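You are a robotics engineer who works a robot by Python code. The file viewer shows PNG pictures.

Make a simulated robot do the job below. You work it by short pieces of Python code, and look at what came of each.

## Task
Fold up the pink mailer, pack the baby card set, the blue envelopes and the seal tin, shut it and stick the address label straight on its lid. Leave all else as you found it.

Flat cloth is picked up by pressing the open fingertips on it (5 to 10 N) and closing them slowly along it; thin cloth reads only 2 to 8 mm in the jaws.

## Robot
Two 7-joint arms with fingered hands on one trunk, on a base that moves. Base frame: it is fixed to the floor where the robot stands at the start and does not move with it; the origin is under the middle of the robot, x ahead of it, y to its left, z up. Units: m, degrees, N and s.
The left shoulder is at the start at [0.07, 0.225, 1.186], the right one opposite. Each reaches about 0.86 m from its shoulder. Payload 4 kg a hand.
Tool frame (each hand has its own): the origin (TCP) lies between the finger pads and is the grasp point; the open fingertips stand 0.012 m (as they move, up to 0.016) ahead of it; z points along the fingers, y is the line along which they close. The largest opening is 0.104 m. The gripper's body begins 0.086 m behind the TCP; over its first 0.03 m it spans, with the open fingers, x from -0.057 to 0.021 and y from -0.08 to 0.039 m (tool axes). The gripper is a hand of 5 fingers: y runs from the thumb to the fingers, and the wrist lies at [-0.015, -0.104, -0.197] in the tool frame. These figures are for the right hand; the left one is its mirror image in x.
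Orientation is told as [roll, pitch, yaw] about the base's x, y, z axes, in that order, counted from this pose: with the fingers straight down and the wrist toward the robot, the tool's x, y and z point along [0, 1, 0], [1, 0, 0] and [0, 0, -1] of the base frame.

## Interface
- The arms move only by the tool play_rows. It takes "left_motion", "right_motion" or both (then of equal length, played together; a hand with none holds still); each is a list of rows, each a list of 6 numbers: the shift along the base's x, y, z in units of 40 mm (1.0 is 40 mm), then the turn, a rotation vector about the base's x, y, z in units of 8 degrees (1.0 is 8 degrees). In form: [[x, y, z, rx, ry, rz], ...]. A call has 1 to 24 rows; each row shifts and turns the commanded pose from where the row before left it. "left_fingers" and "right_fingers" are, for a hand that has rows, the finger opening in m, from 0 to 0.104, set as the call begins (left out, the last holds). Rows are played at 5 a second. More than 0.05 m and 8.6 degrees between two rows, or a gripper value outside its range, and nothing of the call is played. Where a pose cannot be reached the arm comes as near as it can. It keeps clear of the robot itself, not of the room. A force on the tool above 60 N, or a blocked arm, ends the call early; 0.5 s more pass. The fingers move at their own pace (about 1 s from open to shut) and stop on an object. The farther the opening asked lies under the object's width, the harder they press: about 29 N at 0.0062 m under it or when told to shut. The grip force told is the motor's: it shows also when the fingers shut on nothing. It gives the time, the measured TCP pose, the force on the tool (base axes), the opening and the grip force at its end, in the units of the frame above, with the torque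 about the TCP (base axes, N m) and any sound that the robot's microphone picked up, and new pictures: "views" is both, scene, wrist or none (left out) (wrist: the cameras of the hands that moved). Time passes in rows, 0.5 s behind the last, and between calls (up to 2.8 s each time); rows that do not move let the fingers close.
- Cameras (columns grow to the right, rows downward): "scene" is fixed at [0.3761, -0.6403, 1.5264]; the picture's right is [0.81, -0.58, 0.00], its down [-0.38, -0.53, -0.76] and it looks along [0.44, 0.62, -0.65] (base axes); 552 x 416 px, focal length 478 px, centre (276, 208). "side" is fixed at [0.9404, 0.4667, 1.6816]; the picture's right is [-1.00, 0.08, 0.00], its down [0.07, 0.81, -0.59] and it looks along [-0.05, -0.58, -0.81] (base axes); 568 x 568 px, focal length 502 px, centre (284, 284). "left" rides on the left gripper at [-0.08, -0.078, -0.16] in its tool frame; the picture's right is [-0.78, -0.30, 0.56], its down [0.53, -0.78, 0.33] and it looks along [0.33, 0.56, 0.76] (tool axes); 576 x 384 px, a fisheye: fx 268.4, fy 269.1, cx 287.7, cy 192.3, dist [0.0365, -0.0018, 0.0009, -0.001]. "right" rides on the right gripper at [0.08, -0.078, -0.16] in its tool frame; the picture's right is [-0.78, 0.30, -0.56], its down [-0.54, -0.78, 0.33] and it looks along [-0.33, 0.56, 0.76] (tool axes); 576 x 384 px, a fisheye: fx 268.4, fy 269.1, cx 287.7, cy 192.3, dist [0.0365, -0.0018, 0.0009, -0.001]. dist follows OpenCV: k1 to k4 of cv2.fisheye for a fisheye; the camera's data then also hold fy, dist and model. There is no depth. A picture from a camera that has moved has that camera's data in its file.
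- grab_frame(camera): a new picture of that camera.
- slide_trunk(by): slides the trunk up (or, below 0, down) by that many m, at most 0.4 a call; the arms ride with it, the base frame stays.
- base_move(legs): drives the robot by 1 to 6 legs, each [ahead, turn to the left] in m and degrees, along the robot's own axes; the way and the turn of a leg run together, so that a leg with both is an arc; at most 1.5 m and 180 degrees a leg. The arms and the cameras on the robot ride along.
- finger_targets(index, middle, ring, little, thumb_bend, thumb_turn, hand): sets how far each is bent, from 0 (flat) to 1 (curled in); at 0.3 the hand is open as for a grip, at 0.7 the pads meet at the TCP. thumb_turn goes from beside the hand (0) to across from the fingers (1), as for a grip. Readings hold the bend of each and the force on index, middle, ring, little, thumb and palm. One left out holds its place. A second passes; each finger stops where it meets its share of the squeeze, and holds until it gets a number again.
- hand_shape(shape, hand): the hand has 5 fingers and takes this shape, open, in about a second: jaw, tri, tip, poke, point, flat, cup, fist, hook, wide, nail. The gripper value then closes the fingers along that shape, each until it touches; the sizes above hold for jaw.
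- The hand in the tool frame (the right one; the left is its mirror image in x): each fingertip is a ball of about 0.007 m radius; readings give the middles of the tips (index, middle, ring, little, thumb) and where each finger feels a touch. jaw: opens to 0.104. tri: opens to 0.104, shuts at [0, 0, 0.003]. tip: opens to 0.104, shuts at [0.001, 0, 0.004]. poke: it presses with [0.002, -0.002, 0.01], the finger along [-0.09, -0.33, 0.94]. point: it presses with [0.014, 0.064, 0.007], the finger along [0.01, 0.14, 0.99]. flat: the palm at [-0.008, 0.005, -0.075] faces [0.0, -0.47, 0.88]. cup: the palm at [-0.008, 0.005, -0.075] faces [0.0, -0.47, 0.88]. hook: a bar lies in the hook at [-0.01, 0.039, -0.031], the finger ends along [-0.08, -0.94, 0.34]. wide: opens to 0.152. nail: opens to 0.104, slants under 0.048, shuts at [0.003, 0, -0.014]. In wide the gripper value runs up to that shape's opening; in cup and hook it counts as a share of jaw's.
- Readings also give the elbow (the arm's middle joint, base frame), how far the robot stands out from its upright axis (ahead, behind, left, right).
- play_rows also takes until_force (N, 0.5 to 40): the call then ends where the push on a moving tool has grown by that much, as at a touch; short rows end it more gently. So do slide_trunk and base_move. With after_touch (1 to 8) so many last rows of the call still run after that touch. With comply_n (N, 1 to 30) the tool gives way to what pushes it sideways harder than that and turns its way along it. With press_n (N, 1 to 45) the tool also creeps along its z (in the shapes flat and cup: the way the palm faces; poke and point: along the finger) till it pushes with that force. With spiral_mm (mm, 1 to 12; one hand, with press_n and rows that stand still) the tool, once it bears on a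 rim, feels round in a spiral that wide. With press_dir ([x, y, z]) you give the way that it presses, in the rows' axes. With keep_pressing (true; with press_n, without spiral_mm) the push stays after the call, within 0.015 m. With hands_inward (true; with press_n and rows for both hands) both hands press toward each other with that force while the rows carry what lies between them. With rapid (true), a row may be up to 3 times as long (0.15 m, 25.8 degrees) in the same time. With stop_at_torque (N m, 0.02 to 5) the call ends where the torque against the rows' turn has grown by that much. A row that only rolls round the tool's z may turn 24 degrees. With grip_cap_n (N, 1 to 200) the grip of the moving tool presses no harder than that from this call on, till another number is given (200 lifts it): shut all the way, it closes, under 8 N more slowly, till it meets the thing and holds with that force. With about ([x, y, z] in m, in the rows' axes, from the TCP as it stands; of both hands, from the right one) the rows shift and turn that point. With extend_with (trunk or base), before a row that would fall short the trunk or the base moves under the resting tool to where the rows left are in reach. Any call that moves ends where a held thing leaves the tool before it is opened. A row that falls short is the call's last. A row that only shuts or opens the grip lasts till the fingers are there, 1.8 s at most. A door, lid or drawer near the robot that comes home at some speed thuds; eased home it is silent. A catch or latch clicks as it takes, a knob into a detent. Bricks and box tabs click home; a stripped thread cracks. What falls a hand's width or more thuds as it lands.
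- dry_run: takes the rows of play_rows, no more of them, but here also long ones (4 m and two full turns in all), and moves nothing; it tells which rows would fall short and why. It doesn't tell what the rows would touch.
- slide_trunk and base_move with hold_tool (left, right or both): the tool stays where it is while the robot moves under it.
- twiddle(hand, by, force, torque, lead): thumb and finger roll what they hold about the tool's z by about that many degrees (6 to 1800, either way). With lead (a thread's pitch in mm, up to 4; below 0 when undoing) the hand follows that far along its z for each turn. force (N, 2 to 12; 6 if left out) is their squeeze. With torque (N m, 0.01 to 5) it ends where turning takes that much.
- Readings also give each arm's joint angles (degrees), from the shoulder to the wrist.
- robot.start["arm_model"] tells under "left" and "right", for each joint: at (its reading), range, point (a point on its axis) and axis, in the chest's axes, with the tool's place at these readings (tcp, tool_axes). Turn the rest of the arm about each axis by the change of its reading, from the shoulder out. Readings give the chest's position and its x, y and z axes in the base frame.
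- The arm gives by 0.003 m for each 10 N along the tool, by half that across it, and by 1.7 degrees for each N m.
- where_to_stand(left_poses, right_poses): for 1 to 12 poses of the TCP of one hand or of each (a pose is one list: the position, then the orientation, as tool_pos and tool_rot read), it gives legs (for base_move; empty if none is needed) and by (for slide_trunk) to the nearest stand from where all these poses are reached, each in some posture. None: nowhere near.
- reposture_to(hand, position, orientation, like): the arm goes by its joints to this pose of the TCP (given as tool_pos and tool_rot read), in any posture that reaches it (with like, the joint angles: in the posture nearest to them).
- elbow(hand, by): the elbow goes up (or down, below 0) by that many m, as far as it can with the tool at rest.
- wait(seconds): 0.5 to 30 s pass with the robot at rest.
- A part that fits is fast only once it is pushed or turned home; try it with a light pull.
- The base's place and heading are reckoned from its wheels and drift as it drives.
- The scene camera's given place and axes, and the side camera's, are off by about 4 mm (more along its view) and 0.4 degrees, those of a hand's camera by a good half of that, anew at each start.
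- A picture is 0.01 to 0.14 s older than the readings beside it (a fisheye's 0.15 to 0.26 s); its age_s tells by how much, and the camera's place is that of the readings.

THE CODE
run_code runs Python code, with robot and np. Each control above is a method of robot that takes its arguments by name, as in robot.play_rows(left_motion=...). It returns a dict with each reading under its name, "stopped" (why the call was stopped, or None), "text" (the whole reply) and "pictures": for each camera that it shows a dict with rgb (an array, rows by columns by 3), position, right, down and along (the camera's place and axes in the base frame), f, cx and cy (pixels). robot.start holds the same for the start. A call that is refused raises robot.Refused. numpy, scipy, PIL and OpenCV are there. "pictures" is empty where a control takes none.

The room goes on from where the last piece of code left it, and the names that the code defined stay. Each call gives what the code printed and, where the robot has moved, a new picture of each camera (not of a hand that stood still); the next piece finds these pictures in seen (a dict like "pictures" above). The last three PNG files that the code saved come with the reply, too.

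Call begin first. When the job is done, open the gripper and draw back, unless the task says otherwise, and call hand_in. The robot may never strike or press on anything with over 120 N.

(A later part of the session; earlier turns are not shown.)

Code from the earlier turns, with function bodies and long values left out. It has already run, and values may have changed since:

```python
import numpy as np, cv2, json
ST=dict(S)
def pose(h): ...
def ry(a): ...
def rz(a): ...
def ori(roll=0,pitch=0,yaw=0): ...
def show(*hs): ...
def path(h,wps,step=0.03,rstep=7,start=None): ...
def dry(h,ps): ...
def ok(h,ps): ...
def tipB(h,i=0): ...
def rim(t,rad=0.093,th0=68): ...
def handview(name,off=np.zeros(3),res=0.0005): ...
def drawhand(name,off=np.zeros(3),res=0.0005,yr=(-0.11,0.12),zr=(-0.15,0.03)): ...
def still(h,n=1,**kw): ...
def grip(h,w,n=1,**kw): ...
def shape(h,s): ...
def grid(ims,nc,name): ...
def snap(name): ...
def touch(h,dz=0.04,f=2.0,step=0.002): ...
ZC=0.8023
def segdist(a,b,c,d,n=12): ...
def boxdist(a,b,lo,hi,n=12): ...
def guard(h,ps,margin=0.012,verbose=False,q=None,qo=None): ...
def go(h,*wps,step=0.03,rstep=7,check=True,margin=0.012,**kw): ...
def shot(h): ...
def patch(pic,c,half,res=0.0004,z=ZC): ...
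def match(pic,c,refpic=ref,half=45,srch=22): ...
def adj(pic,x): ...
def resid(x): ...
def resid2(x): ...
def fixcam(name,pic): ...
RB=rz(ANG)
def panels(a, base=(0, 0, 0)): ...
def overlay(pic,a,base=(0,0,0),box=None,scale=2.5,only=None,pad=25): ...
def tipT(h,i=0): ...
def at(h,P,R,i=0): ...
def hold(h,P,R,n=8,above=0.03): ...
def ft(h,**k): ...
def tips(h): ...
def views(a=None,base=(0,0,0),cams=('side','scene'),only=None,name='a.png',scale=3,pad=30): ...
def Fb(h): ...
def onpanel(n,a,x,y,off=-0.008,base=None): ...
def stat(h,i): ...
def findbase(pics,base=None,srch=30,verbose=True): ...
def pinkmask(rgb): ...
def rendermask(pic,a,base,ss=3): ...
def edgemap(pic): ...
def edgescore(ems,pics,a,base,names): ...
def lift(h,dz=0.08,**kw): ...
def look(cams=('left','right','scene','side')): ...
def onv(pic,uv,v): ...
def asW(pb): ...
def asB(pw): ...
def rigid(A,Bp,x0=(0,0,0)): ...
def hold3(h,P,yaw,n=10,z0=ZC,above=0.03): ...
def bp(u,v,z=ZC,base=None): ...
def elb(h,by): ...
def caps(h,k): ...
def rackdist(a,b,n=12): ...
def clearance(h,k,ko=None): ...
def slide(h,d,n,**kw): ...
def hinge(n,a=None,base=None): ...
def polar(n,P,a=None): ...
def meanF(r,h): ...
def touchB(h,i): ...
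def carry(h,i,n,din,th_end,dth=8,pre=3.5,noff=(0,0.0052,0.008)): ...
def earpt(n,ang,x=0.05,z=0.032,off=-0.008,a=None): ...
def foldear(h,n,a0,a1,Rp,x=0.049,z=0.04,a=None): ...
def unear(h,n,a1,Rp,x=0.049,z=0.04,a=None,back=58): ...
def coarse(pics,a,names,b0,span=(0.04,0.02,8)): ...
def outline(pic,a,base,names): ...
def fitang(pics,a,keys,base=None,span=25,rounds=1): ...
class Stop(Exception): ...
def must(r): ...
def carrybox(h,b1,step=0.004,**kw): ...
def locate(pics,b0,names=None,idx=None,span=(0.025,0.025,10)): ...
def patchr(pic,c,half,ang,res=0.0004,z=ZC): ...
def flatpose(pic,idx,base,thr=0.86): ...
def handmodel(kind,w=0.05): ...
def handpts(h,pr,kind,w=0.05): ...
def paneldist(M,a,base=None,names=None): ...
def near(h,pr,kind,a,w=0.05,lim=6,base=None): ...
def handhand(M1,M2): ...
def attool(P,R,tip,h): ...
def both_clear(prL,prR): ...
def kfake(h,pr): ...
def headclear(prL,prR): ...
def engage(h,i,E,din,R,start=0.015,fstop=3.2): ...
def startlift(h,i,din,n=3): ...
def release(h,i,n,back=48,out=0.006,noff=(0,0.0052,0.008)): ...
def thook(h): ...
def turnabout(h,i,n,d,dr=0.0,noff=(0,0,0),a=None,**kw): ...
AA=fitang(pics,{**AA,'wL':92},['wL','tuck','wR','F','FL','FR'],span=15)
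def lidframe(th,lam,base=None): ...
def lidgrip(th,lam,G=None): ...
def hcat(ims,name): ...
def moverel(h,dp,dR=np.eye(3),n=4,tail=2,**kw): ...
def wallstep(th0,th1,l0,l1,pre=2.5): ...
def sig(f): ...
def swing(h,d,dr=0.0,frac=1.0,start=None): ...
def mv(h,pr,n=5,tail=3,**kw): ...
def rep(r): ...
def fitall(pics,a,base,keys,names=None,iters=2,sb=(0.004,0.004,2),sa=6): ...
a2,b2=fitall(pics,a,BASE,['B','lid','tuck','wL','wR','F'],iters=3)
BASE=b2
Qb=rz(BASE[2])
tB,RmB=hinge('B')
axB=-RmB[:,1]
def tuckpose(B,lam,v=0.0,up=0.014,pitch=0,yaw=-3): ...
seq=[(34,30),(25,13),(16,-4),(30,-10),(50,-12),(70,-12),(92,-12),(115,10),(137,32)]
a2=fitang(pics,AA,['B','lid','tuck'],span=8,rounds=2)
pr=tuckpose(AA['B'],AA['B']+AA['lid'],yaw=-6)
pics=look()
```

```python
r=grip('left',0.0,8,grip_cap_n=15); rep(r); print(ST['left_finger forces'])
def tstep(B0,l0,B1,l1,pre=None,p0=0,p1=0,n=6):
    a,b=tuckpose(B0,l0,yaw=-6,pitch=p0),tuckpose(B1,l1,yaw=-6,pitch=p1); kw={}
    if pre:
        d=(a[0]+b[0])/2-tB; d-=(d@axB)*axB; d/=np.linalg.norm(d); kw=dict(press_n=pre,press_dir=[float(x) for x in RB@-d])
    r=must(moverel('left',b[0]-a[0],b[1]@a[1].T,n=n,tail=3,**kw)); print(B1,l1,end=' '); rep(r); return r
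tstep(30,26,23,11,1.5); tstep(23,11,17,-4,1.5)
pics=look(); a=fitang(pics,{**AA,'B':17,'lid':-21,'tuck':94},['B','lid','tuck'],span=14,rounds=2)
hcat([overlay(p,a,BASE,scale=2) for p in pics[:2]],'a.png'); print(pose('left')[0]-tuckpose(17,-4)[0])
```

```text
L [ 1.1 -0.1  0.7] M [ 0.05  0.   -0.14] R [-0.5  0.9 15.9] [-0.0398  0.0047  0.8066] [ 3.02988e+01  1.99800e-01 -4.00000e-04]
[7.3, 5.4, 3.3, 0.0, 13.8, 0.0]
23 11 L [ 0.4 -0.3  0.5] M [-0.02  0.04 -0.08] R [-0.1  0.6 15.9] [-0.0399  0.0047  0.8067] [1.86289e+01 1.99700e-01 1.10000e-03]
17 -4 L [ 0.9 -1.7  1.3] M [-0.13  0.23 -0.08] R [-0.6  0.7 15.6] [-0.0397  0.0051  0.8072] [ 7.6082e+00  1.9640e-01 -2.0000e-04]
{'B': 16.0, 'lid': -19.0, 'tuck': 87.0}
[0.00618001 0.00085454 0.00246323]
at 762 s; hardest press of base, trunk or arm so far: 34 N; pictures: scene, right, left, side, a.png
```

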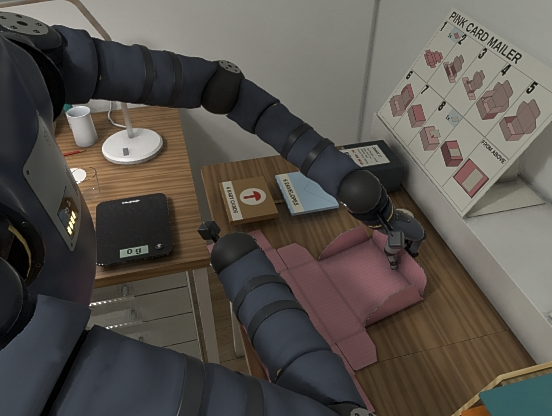

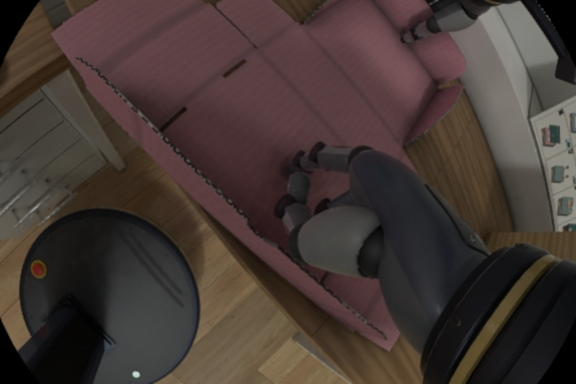

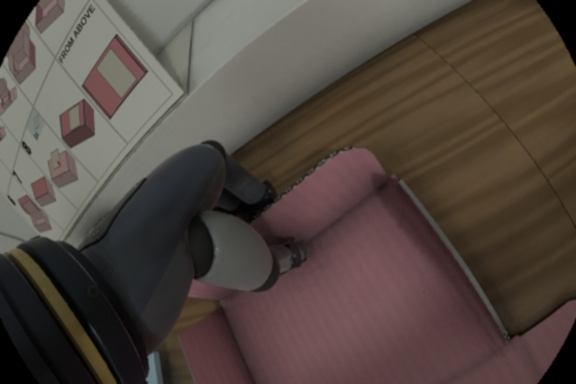

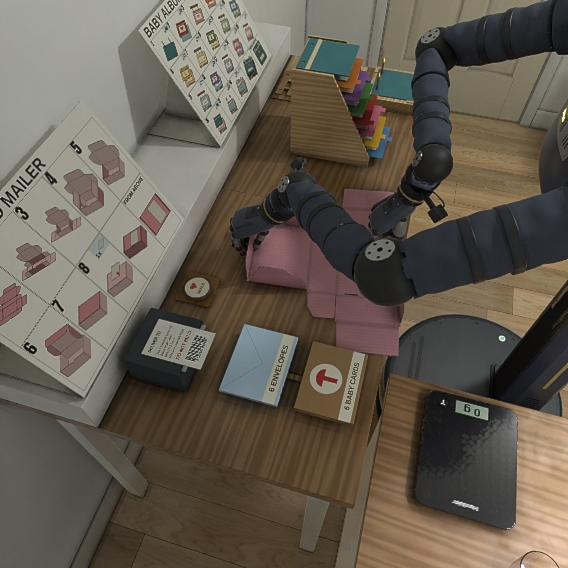

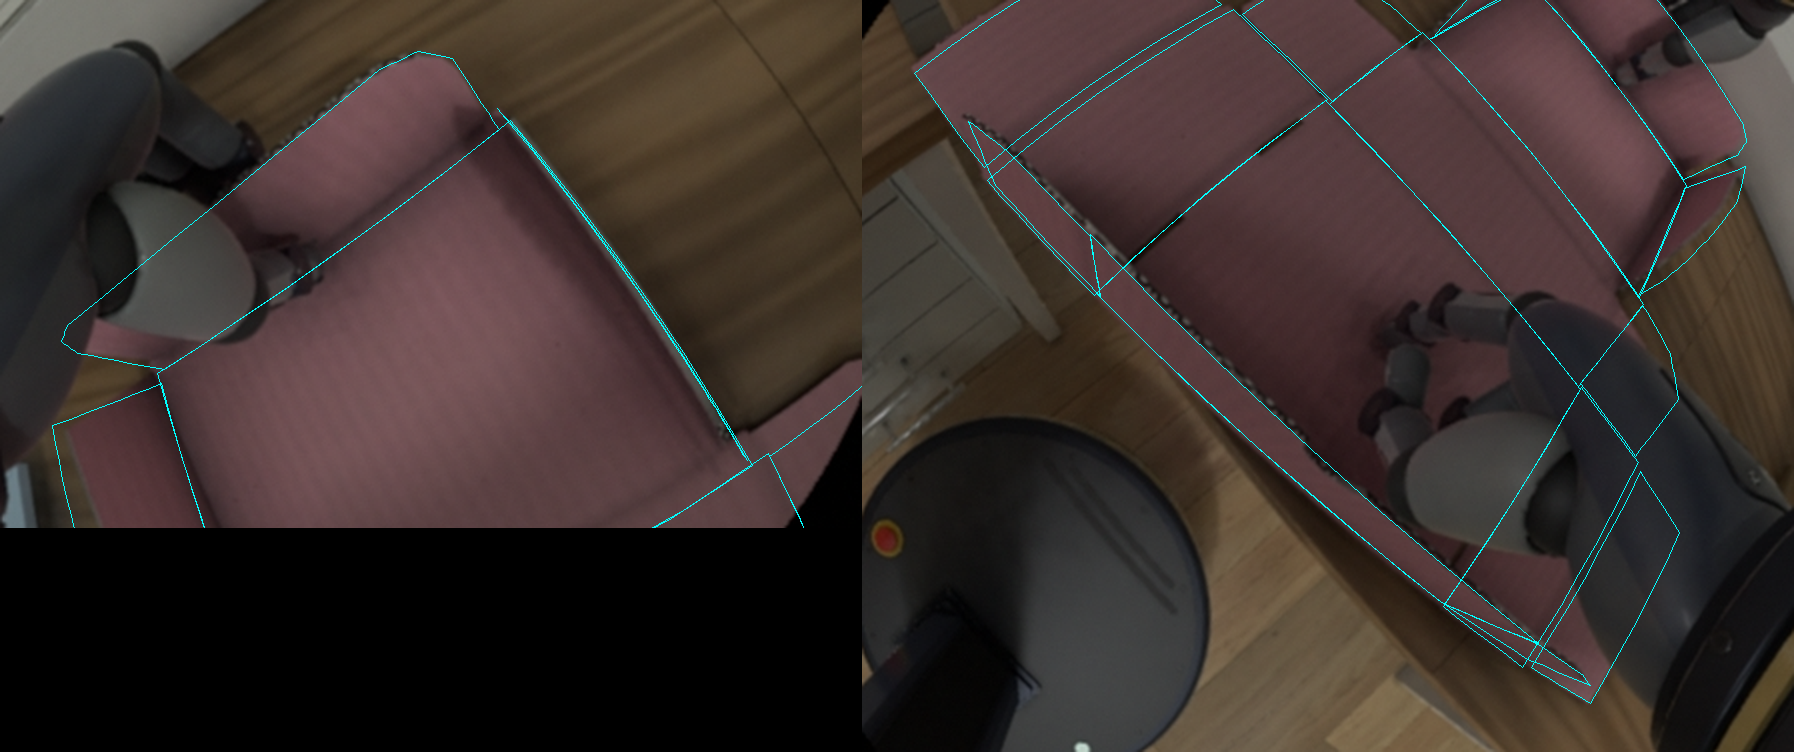

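```python
c=pose('left')[0]+pose('left')[1][:,2]*0.014; print('crease',Qb.T@(c-np.array([*BASE[:2],0])))
def tuckat(u,z,pitch,yaw=-6,up=0.014):
    R=rz(BASE[2]+yaw)@ori(0,pitch,0); return (bp(u,0,ZC-0.001+z)-R[:,2]*up,R)
pr=tuckat(0.2575,0.003,-18); ps=path('left',[pr],0.004,3); print(guard('left',ps,verbose=True),dry('left',ps)[:200])
hcat([overlay(p,{**AA,'B':9,'lid':-9,'tuck':88},BASE,scale=2) for p in pics[:2]],'a.png')
```

```text
crease [ 2.59994097e-01 -2.97263554e-04  8.13400960e-01]
clearance 0.072 ('fore2', 'right palm', 7) of 8 err 0.0000 q [ 59  25 -96  81   2 -59  96] elb [-0.1  0.3  1.1]
True every row is in reach
left fingertips at the last pose, as now bent (base frame): [[0.94, -0.275, 0.814], [0.944, -0.258, 0.814], [0.946, -0.243, 0.816], [0.947, -0.228, 0.828], [0.931, -0.266, 0.811]
at 762 s; hardest press of base, trunk or arm so far: 34 N; pictures: scene, side, a.png
```

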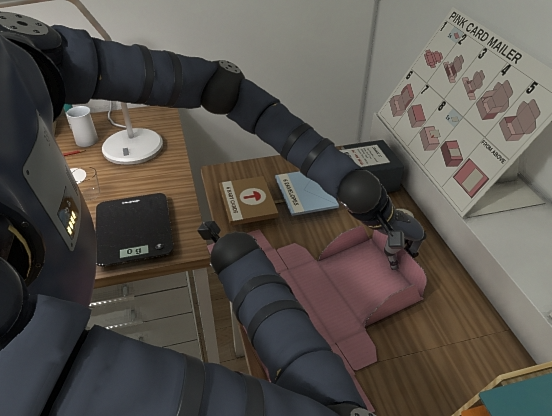

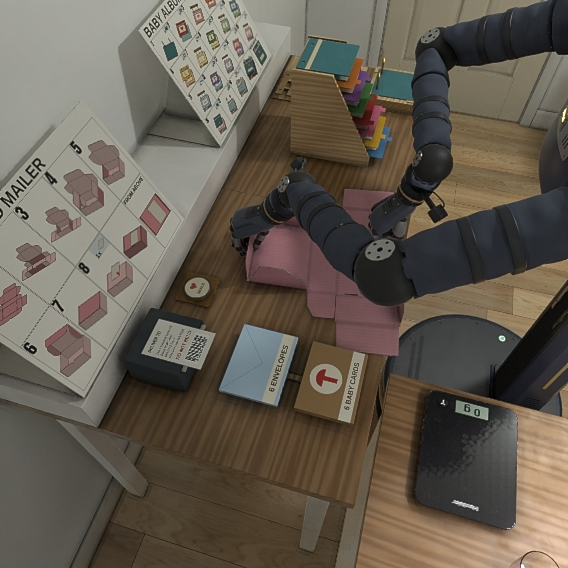

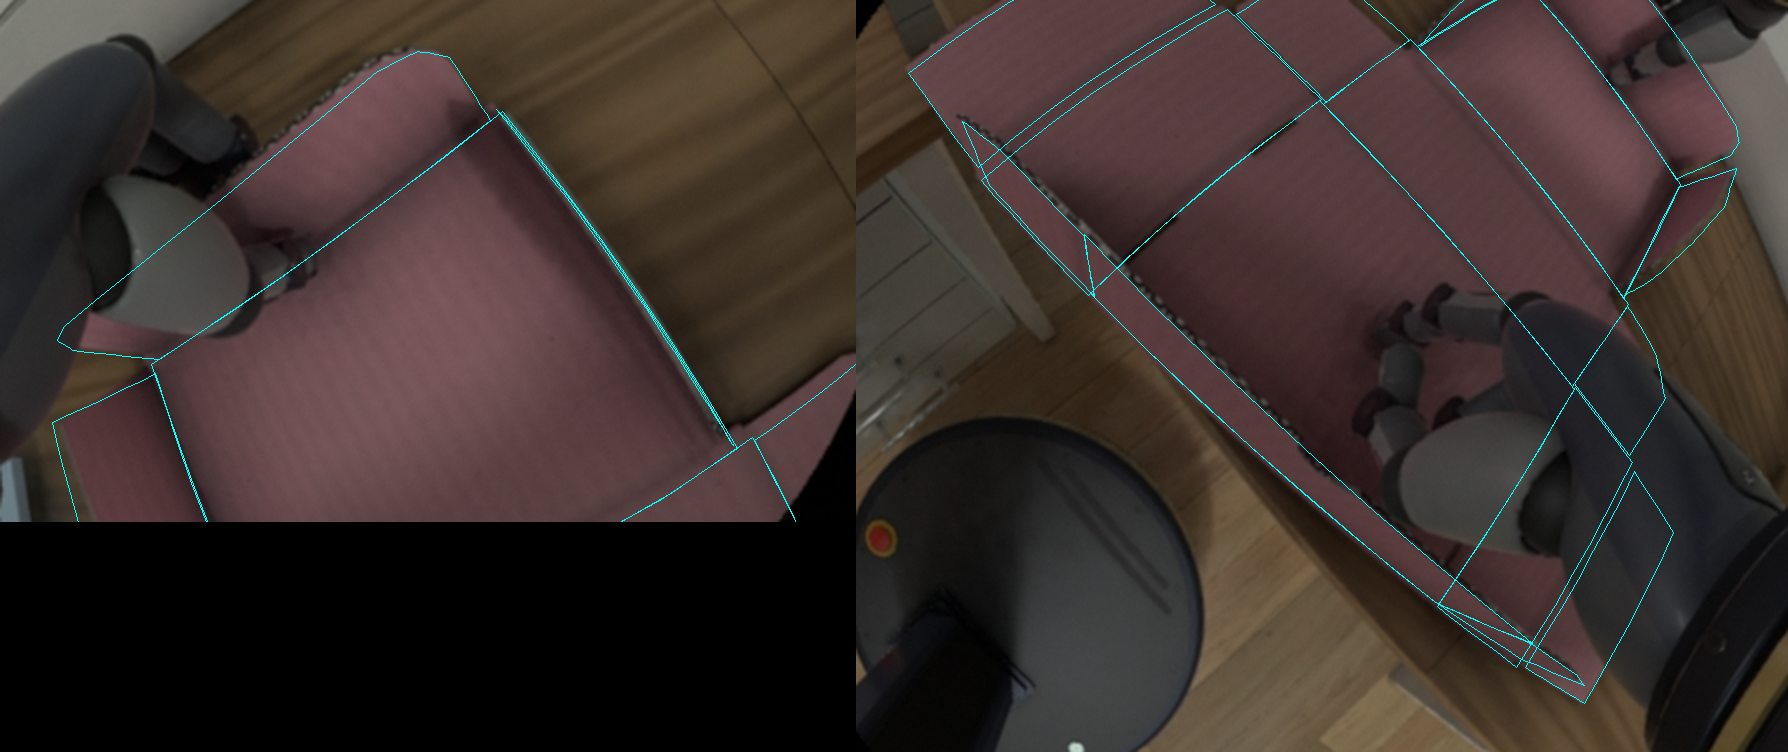

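```python
pr=tuckat(0.2595,0.006,-26); ps=path('left',[pr],0.004,3); assert guard('left',ps,verbose=True) and ok('left',ps)
r=must(mv('left',pr,n=10)); rep(r)
pics=look(('right','left')); im0=overlay(pics[0],{**AA,'B':9,'lid':-11,'tuck':66},BASE,scale=2,box=(250,0,576,200))
for u,z in((0.2565,0.005),(0.2535,0.005),(0.250,0.005)):
    r=must(mv('left',tuckat(u,z,-26),n=3)); rep(r)
    if abs((meanF(r,'left')@Qb)[0])>8: break
pics=look(); 
hcat([im0,overlay(pics[1],{**AA,'B':22,'lid':-31,'tuck':72},BASE,scale=2,box=(250,0,576,200))],'a.png')
```

```text
clearance 0.047 ('fore2', 'right palm', 9) of 10 err 0.0000 q [ 57  25 -97  82 -10 -62 104] elb [-0.11  0.3   1.08]
L [ 2.6 -1.   1.9] M [-0.05  0.2  -0.24] R [-0.3  1.3 16. ] [-0.0397  0.0055  0.8073] [5.4351e+00 1.9000e-01 1.0000e-03]
L [7.4 0.2 1.9] M [-0.1   0.11 -0.23] R [-0.6  0.8 16.6] [-0.0408  0.005   0.8083] [5.3577e+00 1.8850e-01 1.9000e-03]
L [10.9  1.2  1.7] M [ 0.03  0.04 -0.28] R [-2.9 -0.2 17.7] [-0.0433  0.0028  0.8088] [5.4128e+00 1.8550e-01 1.5000e-03]
at 769 s; hardest press of base, trunk or arm so far: 34 N; pictures: scene, left, side, a.png
```

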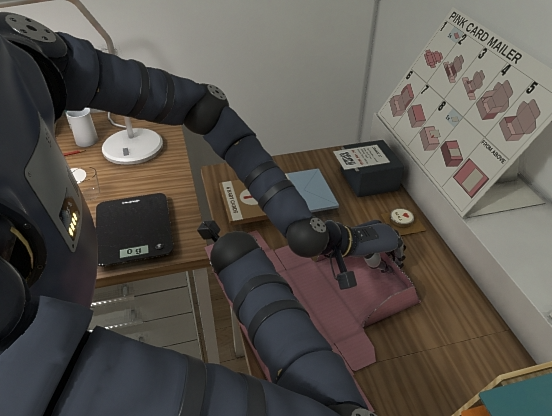

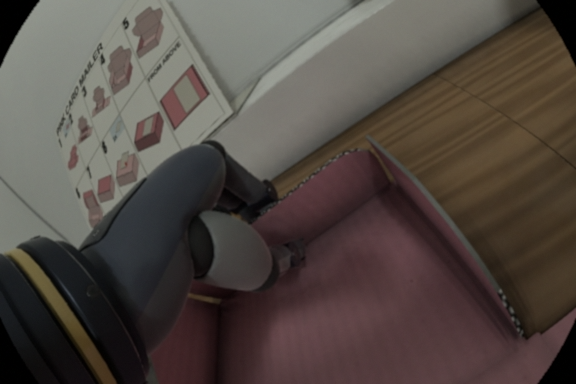

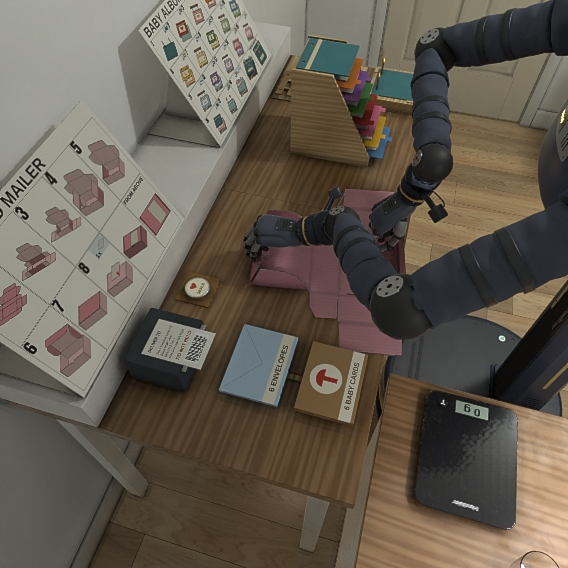

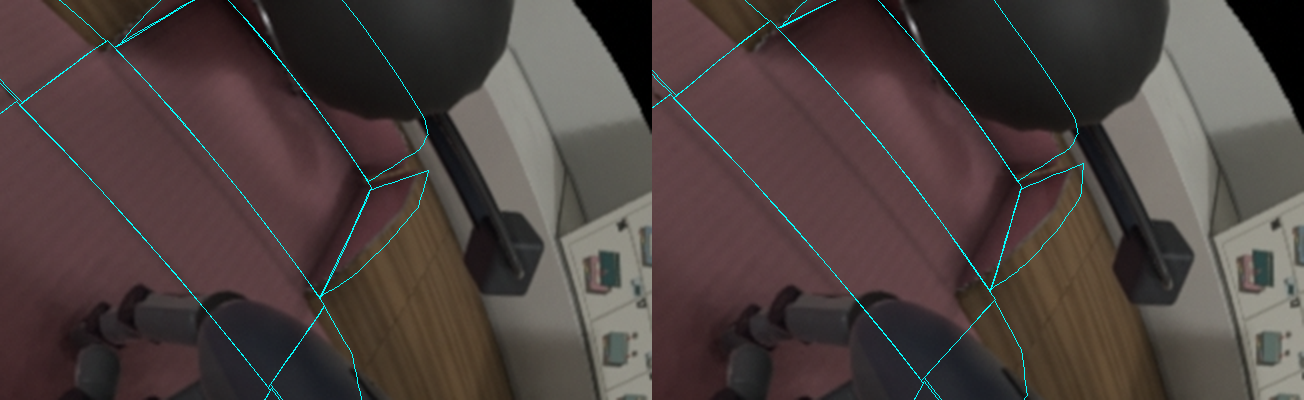

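```python
r=must(mv('left',tuckat(0.2545,0.006,-24),n=3)); rep(r)
pr=tuckat(0.2545,0.012,0); r=must(mv('left',pr,n=10)); rep(r)
for pt in(15,25,35):
    pr=tuckat(0.2545,0.008,pt); ps=path('left',[pr],0.004,3); print(pt,guard('left',ps,verbose=True),dry('left',ps)[:120])
```

```text
L [12.3  1.9  1.2] M [-0.01 -0.03 -0.21] R [-6.5 -1.  16.5] [-0.0444  0.0025  0.8106] [6.4444e+00 1.8530e-01 6.0000e-04]
L [9.1 2.2 0.6] M [-0.05 -0.12 -0.1 ] R [-5.7 -1.4 15.1] [-0.0404  0.0033  0.8108] [ 7.0793e+00  1.8910e-01 -1.3000e-03]
clearance 0.070 ('palm', 'ledge', 5) of 6 err 0.0000 q [ 68  17 -90  59  56 -60  56] elb [-0.07  0.25  1.13]
15 True every row is in reach
left fingertips at the last pose, as now bent (base frame): [[0.938, -0.277, 0.817], [0.941, -0.26
clearance 0.056 ('palm', 'ledge', 9) of 10 err 0.0000 q [ 68   9 -86  43  67 -65  41] elb [-0.06  0.21  1.13]
25 True every row is in reach
left fingertips at the last pose, as now bent (base frame): [[0.939, -0.277, 0.815], [0.943, -0.26
clearance 0.047 ('palm', 'ledge', 11) of 13 err 0.0066 q [ 70  -9 -82   3  77 -69  16] elb [-0.05  0.14  1.14]
35 True every row is in reach
left fingertips at the last pose, as now bent (base frame): [[0.94, -0.277, 0.814], [0.944, -0.261
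at 774 s; hardest press of base, trunk or arm so far: 34 N; pictures: scene, right, left, side
```

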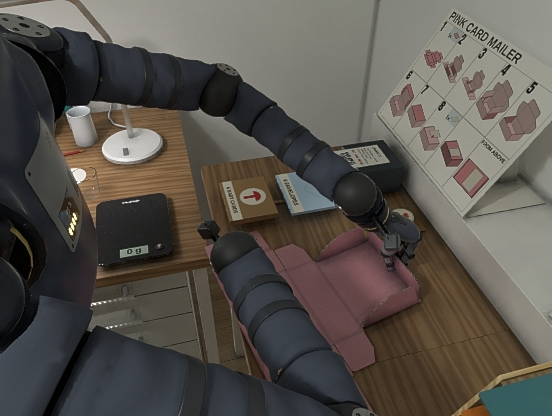

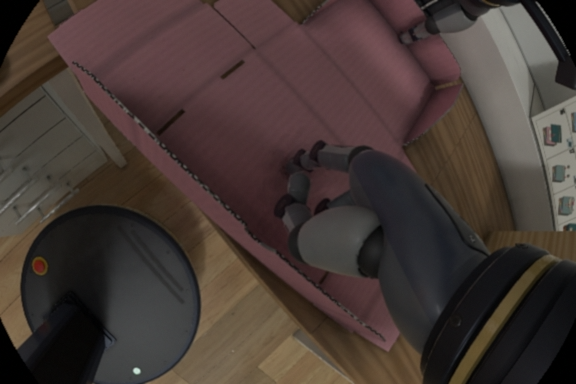

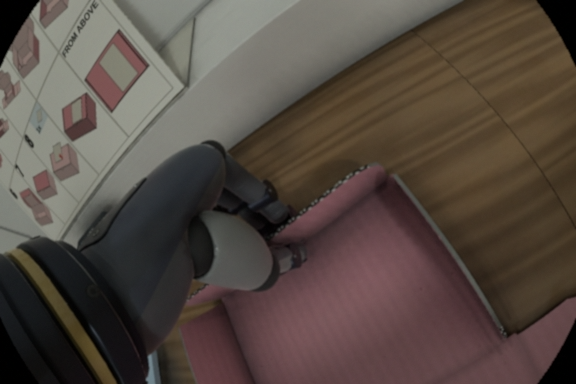

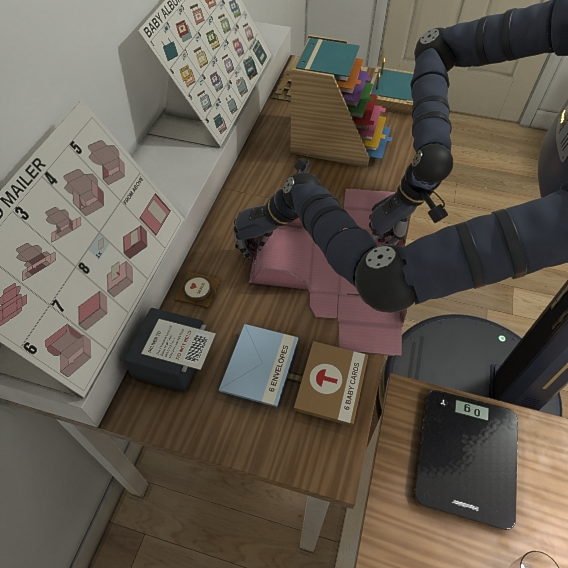

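```python
for j in range(6):
    r=must(moverel('left',Qb@np.array([0.002,0,0.001]),n=2,tail=3)); rep(r)
    if (meanF(r,'left')@Qb)[0]<1.0: break
pics=look(); a2,b2=fitall(pics,{**AA,'B':7,'lid':-3,'tuck':88},BASE,['B','lid','tuck','F'],iters=3,sb=(0.005,0.005,2))
hcat([overlay(p,a2,b2,scale=2) for p in pics[:2]],'a.png'); show()
```

```text
L [8.  2.6 0.5] M [-0.03 -0.09 -0.04] R [-4.4 -0.9 16.6] [-0.0411  0.0045  0.8089] [ 7.3828e+00  1.8990e-01 -2.0000e-04]
L [5.  1.6 0.1] M [-0.02 -0.04 -0.07] R [-3.9 -0.8 16.1] [-0.0411  0.0044  0.8087] [ 7.7249e+00  1.8970e-01 -1.1000e-03]
L [3.4 1.3 0.1] M [-0.03 -0.05 -0.02] R [-3.4 -0.6 16.2] [-0.041   0.0043  0.8087] [7.2737e+00 1.9190e-01 6.0000e-04]
L [ 0.9  2.3 -0. ] M [ 0.03  0.01 -0.02] R [-2.5 -0.3 15.7] [-0.0406  0.0045  0.8089] [ 7.7484e+00  1.9360e-01 -1.9000e-03]
[-4.92000e-02  1.60000e-03  1.00788e+01] {'B': 4.0, 'lid': -3.0, 'tuck': 88.0, 'F': 92.0}
left p [0.2088 0.0458 0.8274] rpy [-0.4  0.7  4.5] F [0.5 3.1 0.2] w 0.0 ff [7.5, 5.7, 1.0, 0.2, 13.3, 0.0] q [ 66  22 -94  74  35 -57  76]
right p [-0.0913 -0.0301  0.8283] rpy [ 0.5 17.8 21.3] F [-2.6 -1.4 15.7] w 0.0002 ff [15.5, 0.0, 0.0, 0.1, 0.0, 0.0] q [  61   20 -102  114   37  -79   82]
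at 779 s; hardest press of base, trunk or arm so far: 34 N; pictures: scene, left, side, a.png
```

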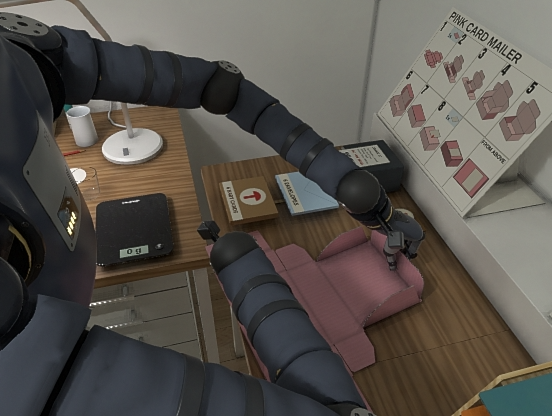

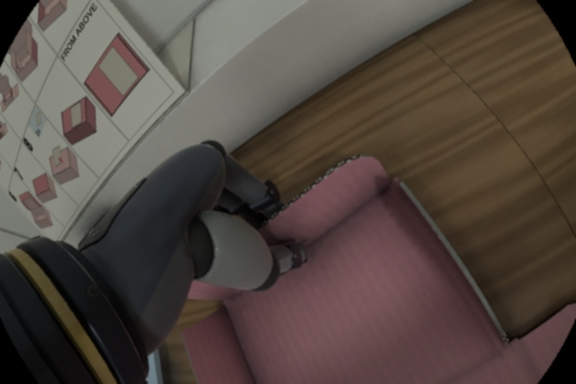

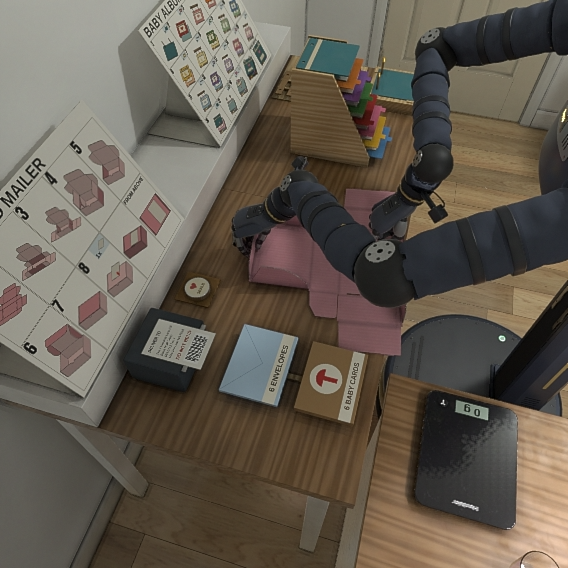

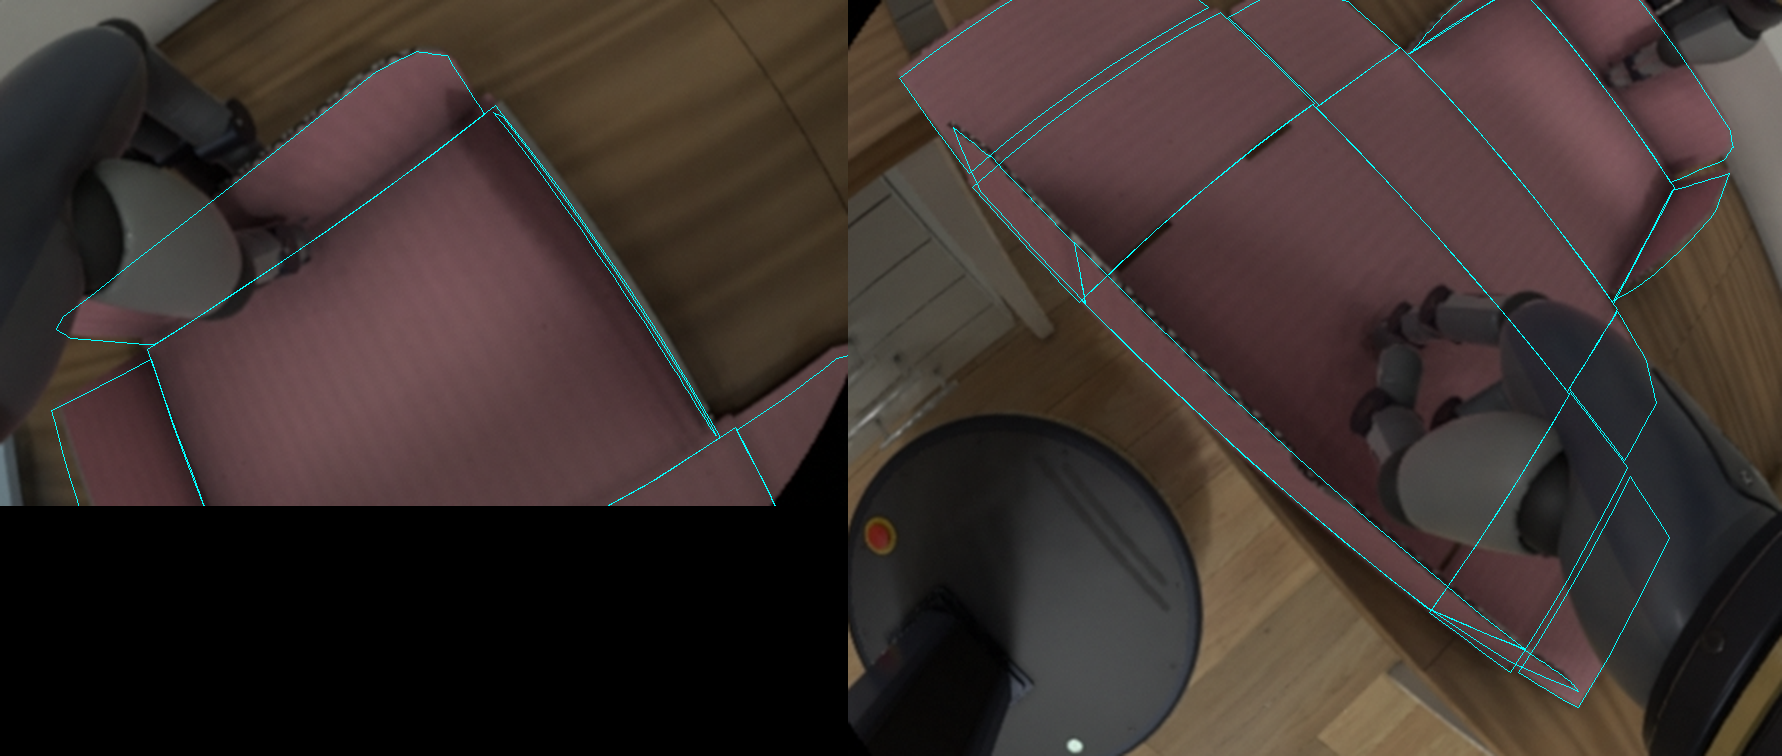

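```python
BASE=b2; AA['F']=92; Qb=rz(BASE[2]); tB,RmB=hinge('B'); axB=-RmB[:,1]
grip('left',0.014,5); 
lift('right',0.012); RRh=ori(0,19,12+BASE[2]); hold('right',bp(-0.002,-0.005),RRh,n=18,above=0.008)
def polpose(th,r_,pitch,yaw=-5,v=0.0):
    R=rz(BASE[2]+yaw)@ori(0,pitch,0); return (tB+Qb@np.array([r_*np.cos(np.radians(th)),v,r_*np.sin(np.radians(th))]),R)
print(polar('B',pose('left')[0]))
r=must(mv('left',polpose(9,0.1925,5),n=3)); r=grip('left',0.0,8,grip_cap_n=18); rep(r); print(ST['left_finger forces'])
for th,pt in((30,0),(50,0),(70,-5),(85,-10),(95,-15)):
    pr=polpose(th,0.195,pt); a={**AA,'B':th-8,'lid':8,'tuck':max(30,90-pt+15-th)}
    print(th,np.round(pr[0],3),both_clear(pr,pose('right'))[:5],near('right',pose('right'),'point',a,lim=15), handhand(handpts('left',pr,'jaw',0.004),handpts('right',pose('right'),'point')))
```

```text
hold [-0.0508 -0.0044  0.8089] [-3.6 -4.2 18.2] [18.2, 0.1, 0.1, 0.1, 0.2, 0.0]
(np.float64(7.8600643077250005), np.float64(0.1974346390436375), np.float64(-0.0035923565055747584))
L [ 1.9 -0.2  0. ] M [-0.03 -0.02 -0.07] R [-4.6 -3.2 18.1] [-0.0469 -0.0016  0.8069] [8.7548e+00 1.9250e-01 1.3000e-03]
[8.3, 4.5, 2.9, 0.1, 12.7, 0.0]
30 [0.182 0.043 0.899] (77, ('palm', 'table'), np.float64(0.0), np.float64(0.0), [71, 27, -92, 89, 37, -68, 78]) {'base': (np.float64(-2.5), 'I3.0'), 'F': (np.float64(5.1), 'T1.3')} 191
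50 [0.139 0.035 0.951] (77, ('palm', 'table'), np.float64(0.0), np.float64(0.0), [75, 31, -90, 102, 39, -78, 82]) {'base': (np.float64(-2.5), 'I3.0'), 'F': (np.float64(5.1), 'T1.3')} 171
70 [0.081 0.025 0.985] (77, ('palm', 'table'), np.float64(0.0), np.float64(0.0), [76, 32, -90, 118, 34, -89, 91]) {'base': (np.float64(-2.5), 'I3.0'), 'F': (np.float64(5.1), 'T1.3')} 136
85 [0.032 0.016 0.996] (49, ('cam', 'right fore2'), np.float64(0.0), np.float64(0.0), [74, 31, -92, 129, 27, -100, 98]) {'base': (np.float64(-2.5), 'I3.0'), 'F': (np.float64(5.1), 'T1.3')} 102
95 [-0.001  0.01   0.996] (20, ('cam', 'right fore2'), np.float64(0.0), np.float64(0.0), [71, 28, -95, 135, 18, -108, 102]) {'base': (np.float64(-2.5), 'I3.0'), 'F': (np.float64(5.1), 'T1.3'), 'wR': (np.float64(13.5), 'P0.2')} 74
at 792 s; hardest press of base, trunk or arm so far: 34 N; pictures: scene, right, left, side
```

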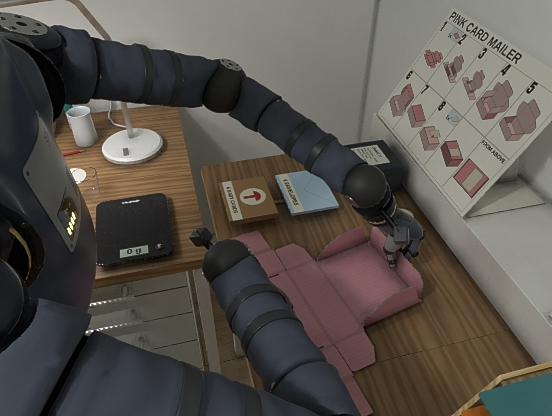

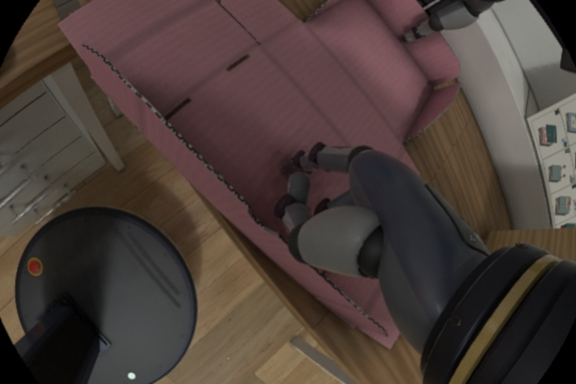

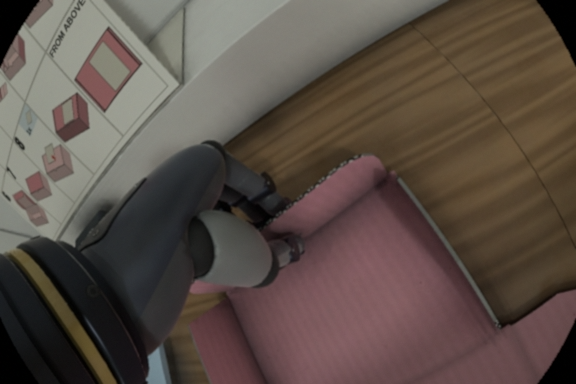

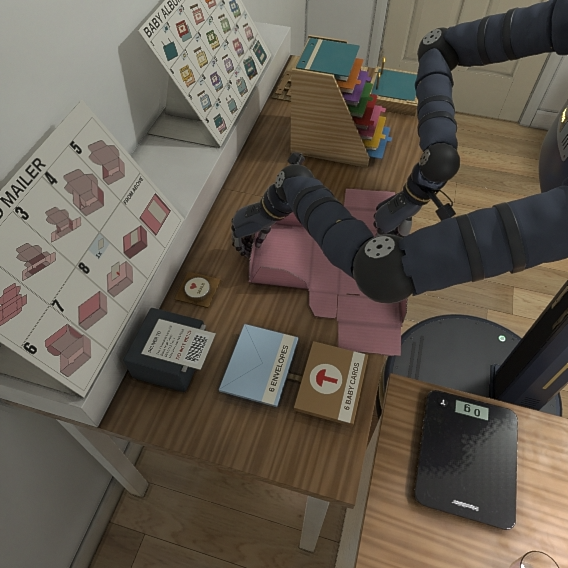

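```python
def arcstep(th1,pitch,pre,dr=0.0,n=7):
    th0,r0,_=polar('B',pose('left')[0]); pr=polpose(th1,r0+dr,pitch); tm=np.radians((th0+th1)/2); kw={}
    assert guard('left',path('left',[pr],0.02,5))
    if pre: kw=dict(press_n=abs(pre),press_dir=[float(x) for x in RB@Qb@(np.sign(pre)*np.array([np.cos(tm),0,np.sin(tm)]))])
    r=must(mv('left',pr,n=n,**kw)); F=meanF(r,'left')@Qb; t=np.radians(th1)
    print('rad %.1f tan %.1f'%(F@[np.cos(t),0,np.sin(t)],F@[-np.sin(t),0,np.cos(t)]),end=' '); rep(r); return r
np.set_printoptions(suppress=True)
for th,pt in((20,3),(32,0),(44,0),(56,-2),(68,-5)):
    arcstep(th,pt,1.5,dr=0.001)
pics=look(); a=fitang(pics,{**AA,'B':65,'lid':0,'tuck':45},['B','lid','tuck'],span=16,rounds=2)
hcat([overlay(p,a,BASE,scale=2) for p in pics[:2]],'a.png'); print(ST['left_finger forces'])
```

```text
rad -1.7 tan -0.1 L [-1.6  1.3 -0.6] M [-0.    0.02 -0.09] R [-2.2 -2.3 18.1] [-0.0456 -0.0001  0.8085] [19.6977  0.2003  0.0002]
rad -1.8 tan 0.0 L [-1.5  0.1 -0.9] M [ 0.01  0.   -0.07] R [-0.8 -1.6 16.8] [-0.0469 -0.      0.8077] [32.0607  0.2038  0.001 ]
rad -1.1 tan -0.5 L [-0.5  2.3 -1.2] M [ 0.   -0.02 -0.01] R [-1.4 -1.6 17.6] [-0.0479 -0.      0.8078] [44.0944  0.2052 -0.0008]
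rad -2.3 tan -0.1 L [-1.2  0.4 -2. ] M [-0.    0.01 -0.02] R [-1.5 -2.4 18.4] [-0.0484  0.      0.8075] [56.275   0.2072  0.0001]
rad -4.4 tan -0.1 L [-1.5 -0.1 -4.1] M [ 0.01  0.02 -0.03] R [-1.6 -2.1 18.2] [-0.0489 -0.0006  0.8078] [67.8636  0.2092 -0.0003]
{'B': 62.0, 'lid': 2.0, 'tuck': 35.0}
[6.8, 3.2, 1.7, 0.0, 12.5, 0.0]
at 804 s; hardest press of base, trunk or arm so far: 34 N; pictures: scene, left, side, a.png
```

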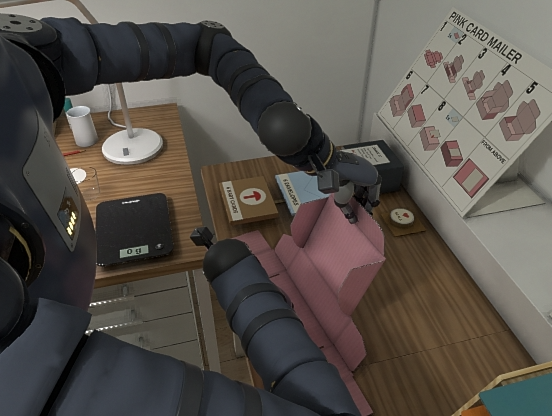

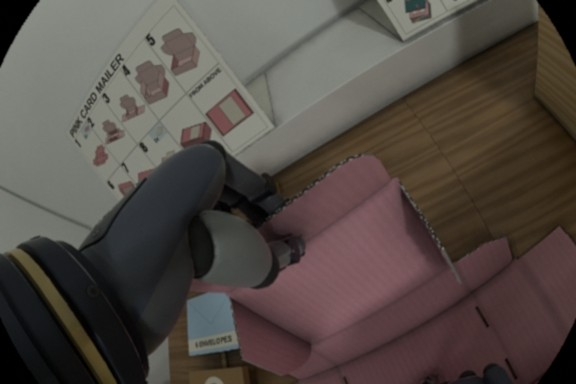

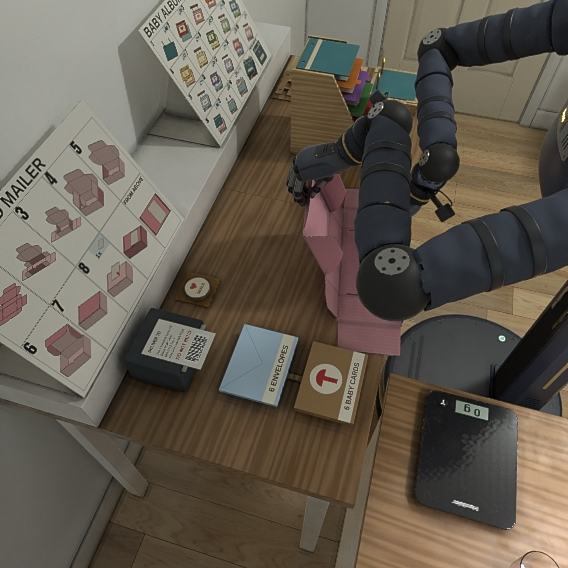

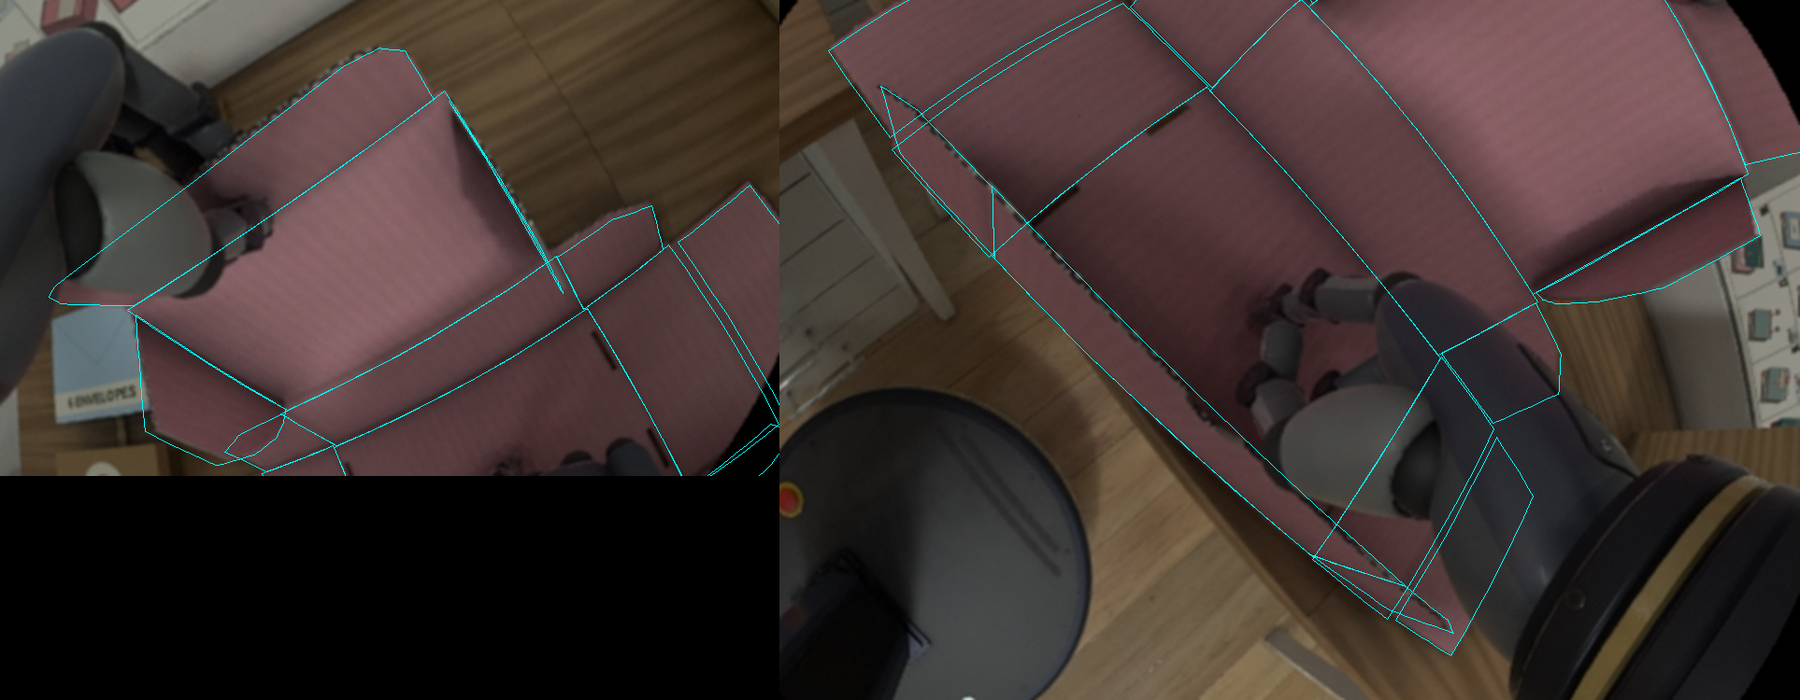

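```python
for th,pt in((79,-11),(90,-17)): arcstep(th,pt,1.5,dr=-0.0005)
for th,pt in((76,-5),(62,5),(50,14),(40,20)): arcstep(th,pt,0.0 or -1.0,dr=-0.002)
pics=look(); a=fitang(pics,{**AA,'B':45,'lid':-18,'tuck':45},['B','lid','tuck'],span=16,rounds=2)
hcat([overlay(p,a,BASE,scale=2) for p in pics[:2]],'a.png'); print(ST['left_finger forces'])
```

```text
rad -6.1 tan -0.5 L [-0.7 -0.2 -6.1] M [ 0.02  0.04 -0.05] R [-2.2 -2.1 18. ] [-0.0477 -0.      0.8076] [78.8453  0.2113  0.0009]
rad -7.4 tan -0.1 L [ 0.1  1.2 -7.4] M [0.   0.04 0.  ] R [-1.9 -1.8 18.1] [-0.045   0.0005  0.8105] [89.7308  0.2135  0.001 ]
rad -5.7 tan -0.3 L [-1.1  2.  -5.6] M [-0.    0.01 -0.04] R [-0.9 -2.2 18.9] [-0.0449  0.0004  0.8095] [76.339   0.2131  0.0001]
rad -6.2 tan -0.2 L [-2.8  0.5 -5.6] M [-0.03  0.04 -0.04] R [-0.4 -1.5 18.4] [-0.0448  0.0005  0.8096] [62.0203  0.2137  0.0004]
rad -0.4 tan -0.2 L [-0.1  1.2 -0.4] M [-0.03  0.04  0.01] R [ 0.  -1.1 18. ] [-0.0446  0.0004  0.8093] [50.346   0.2126 -0.0015]
rad -0.0 tan -0.1 L [ 0.  -2.5 -0.1] M [-0.05  0.03 -0.01] R [ 0.3 -0.6 17.3] [-0.0471  0.      0.8091] [40.0004  0.2119  0.0011]
{'B': 44.0, 'lid': -15.0, 'tuck': 40.0}
[7.8, 3.4, 2.7, 0.1, 14.1, 0.0]
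at 819 s; hardest press of base, trunk or arm so far: 34 N; pictures: scene, left, side, a.png
```

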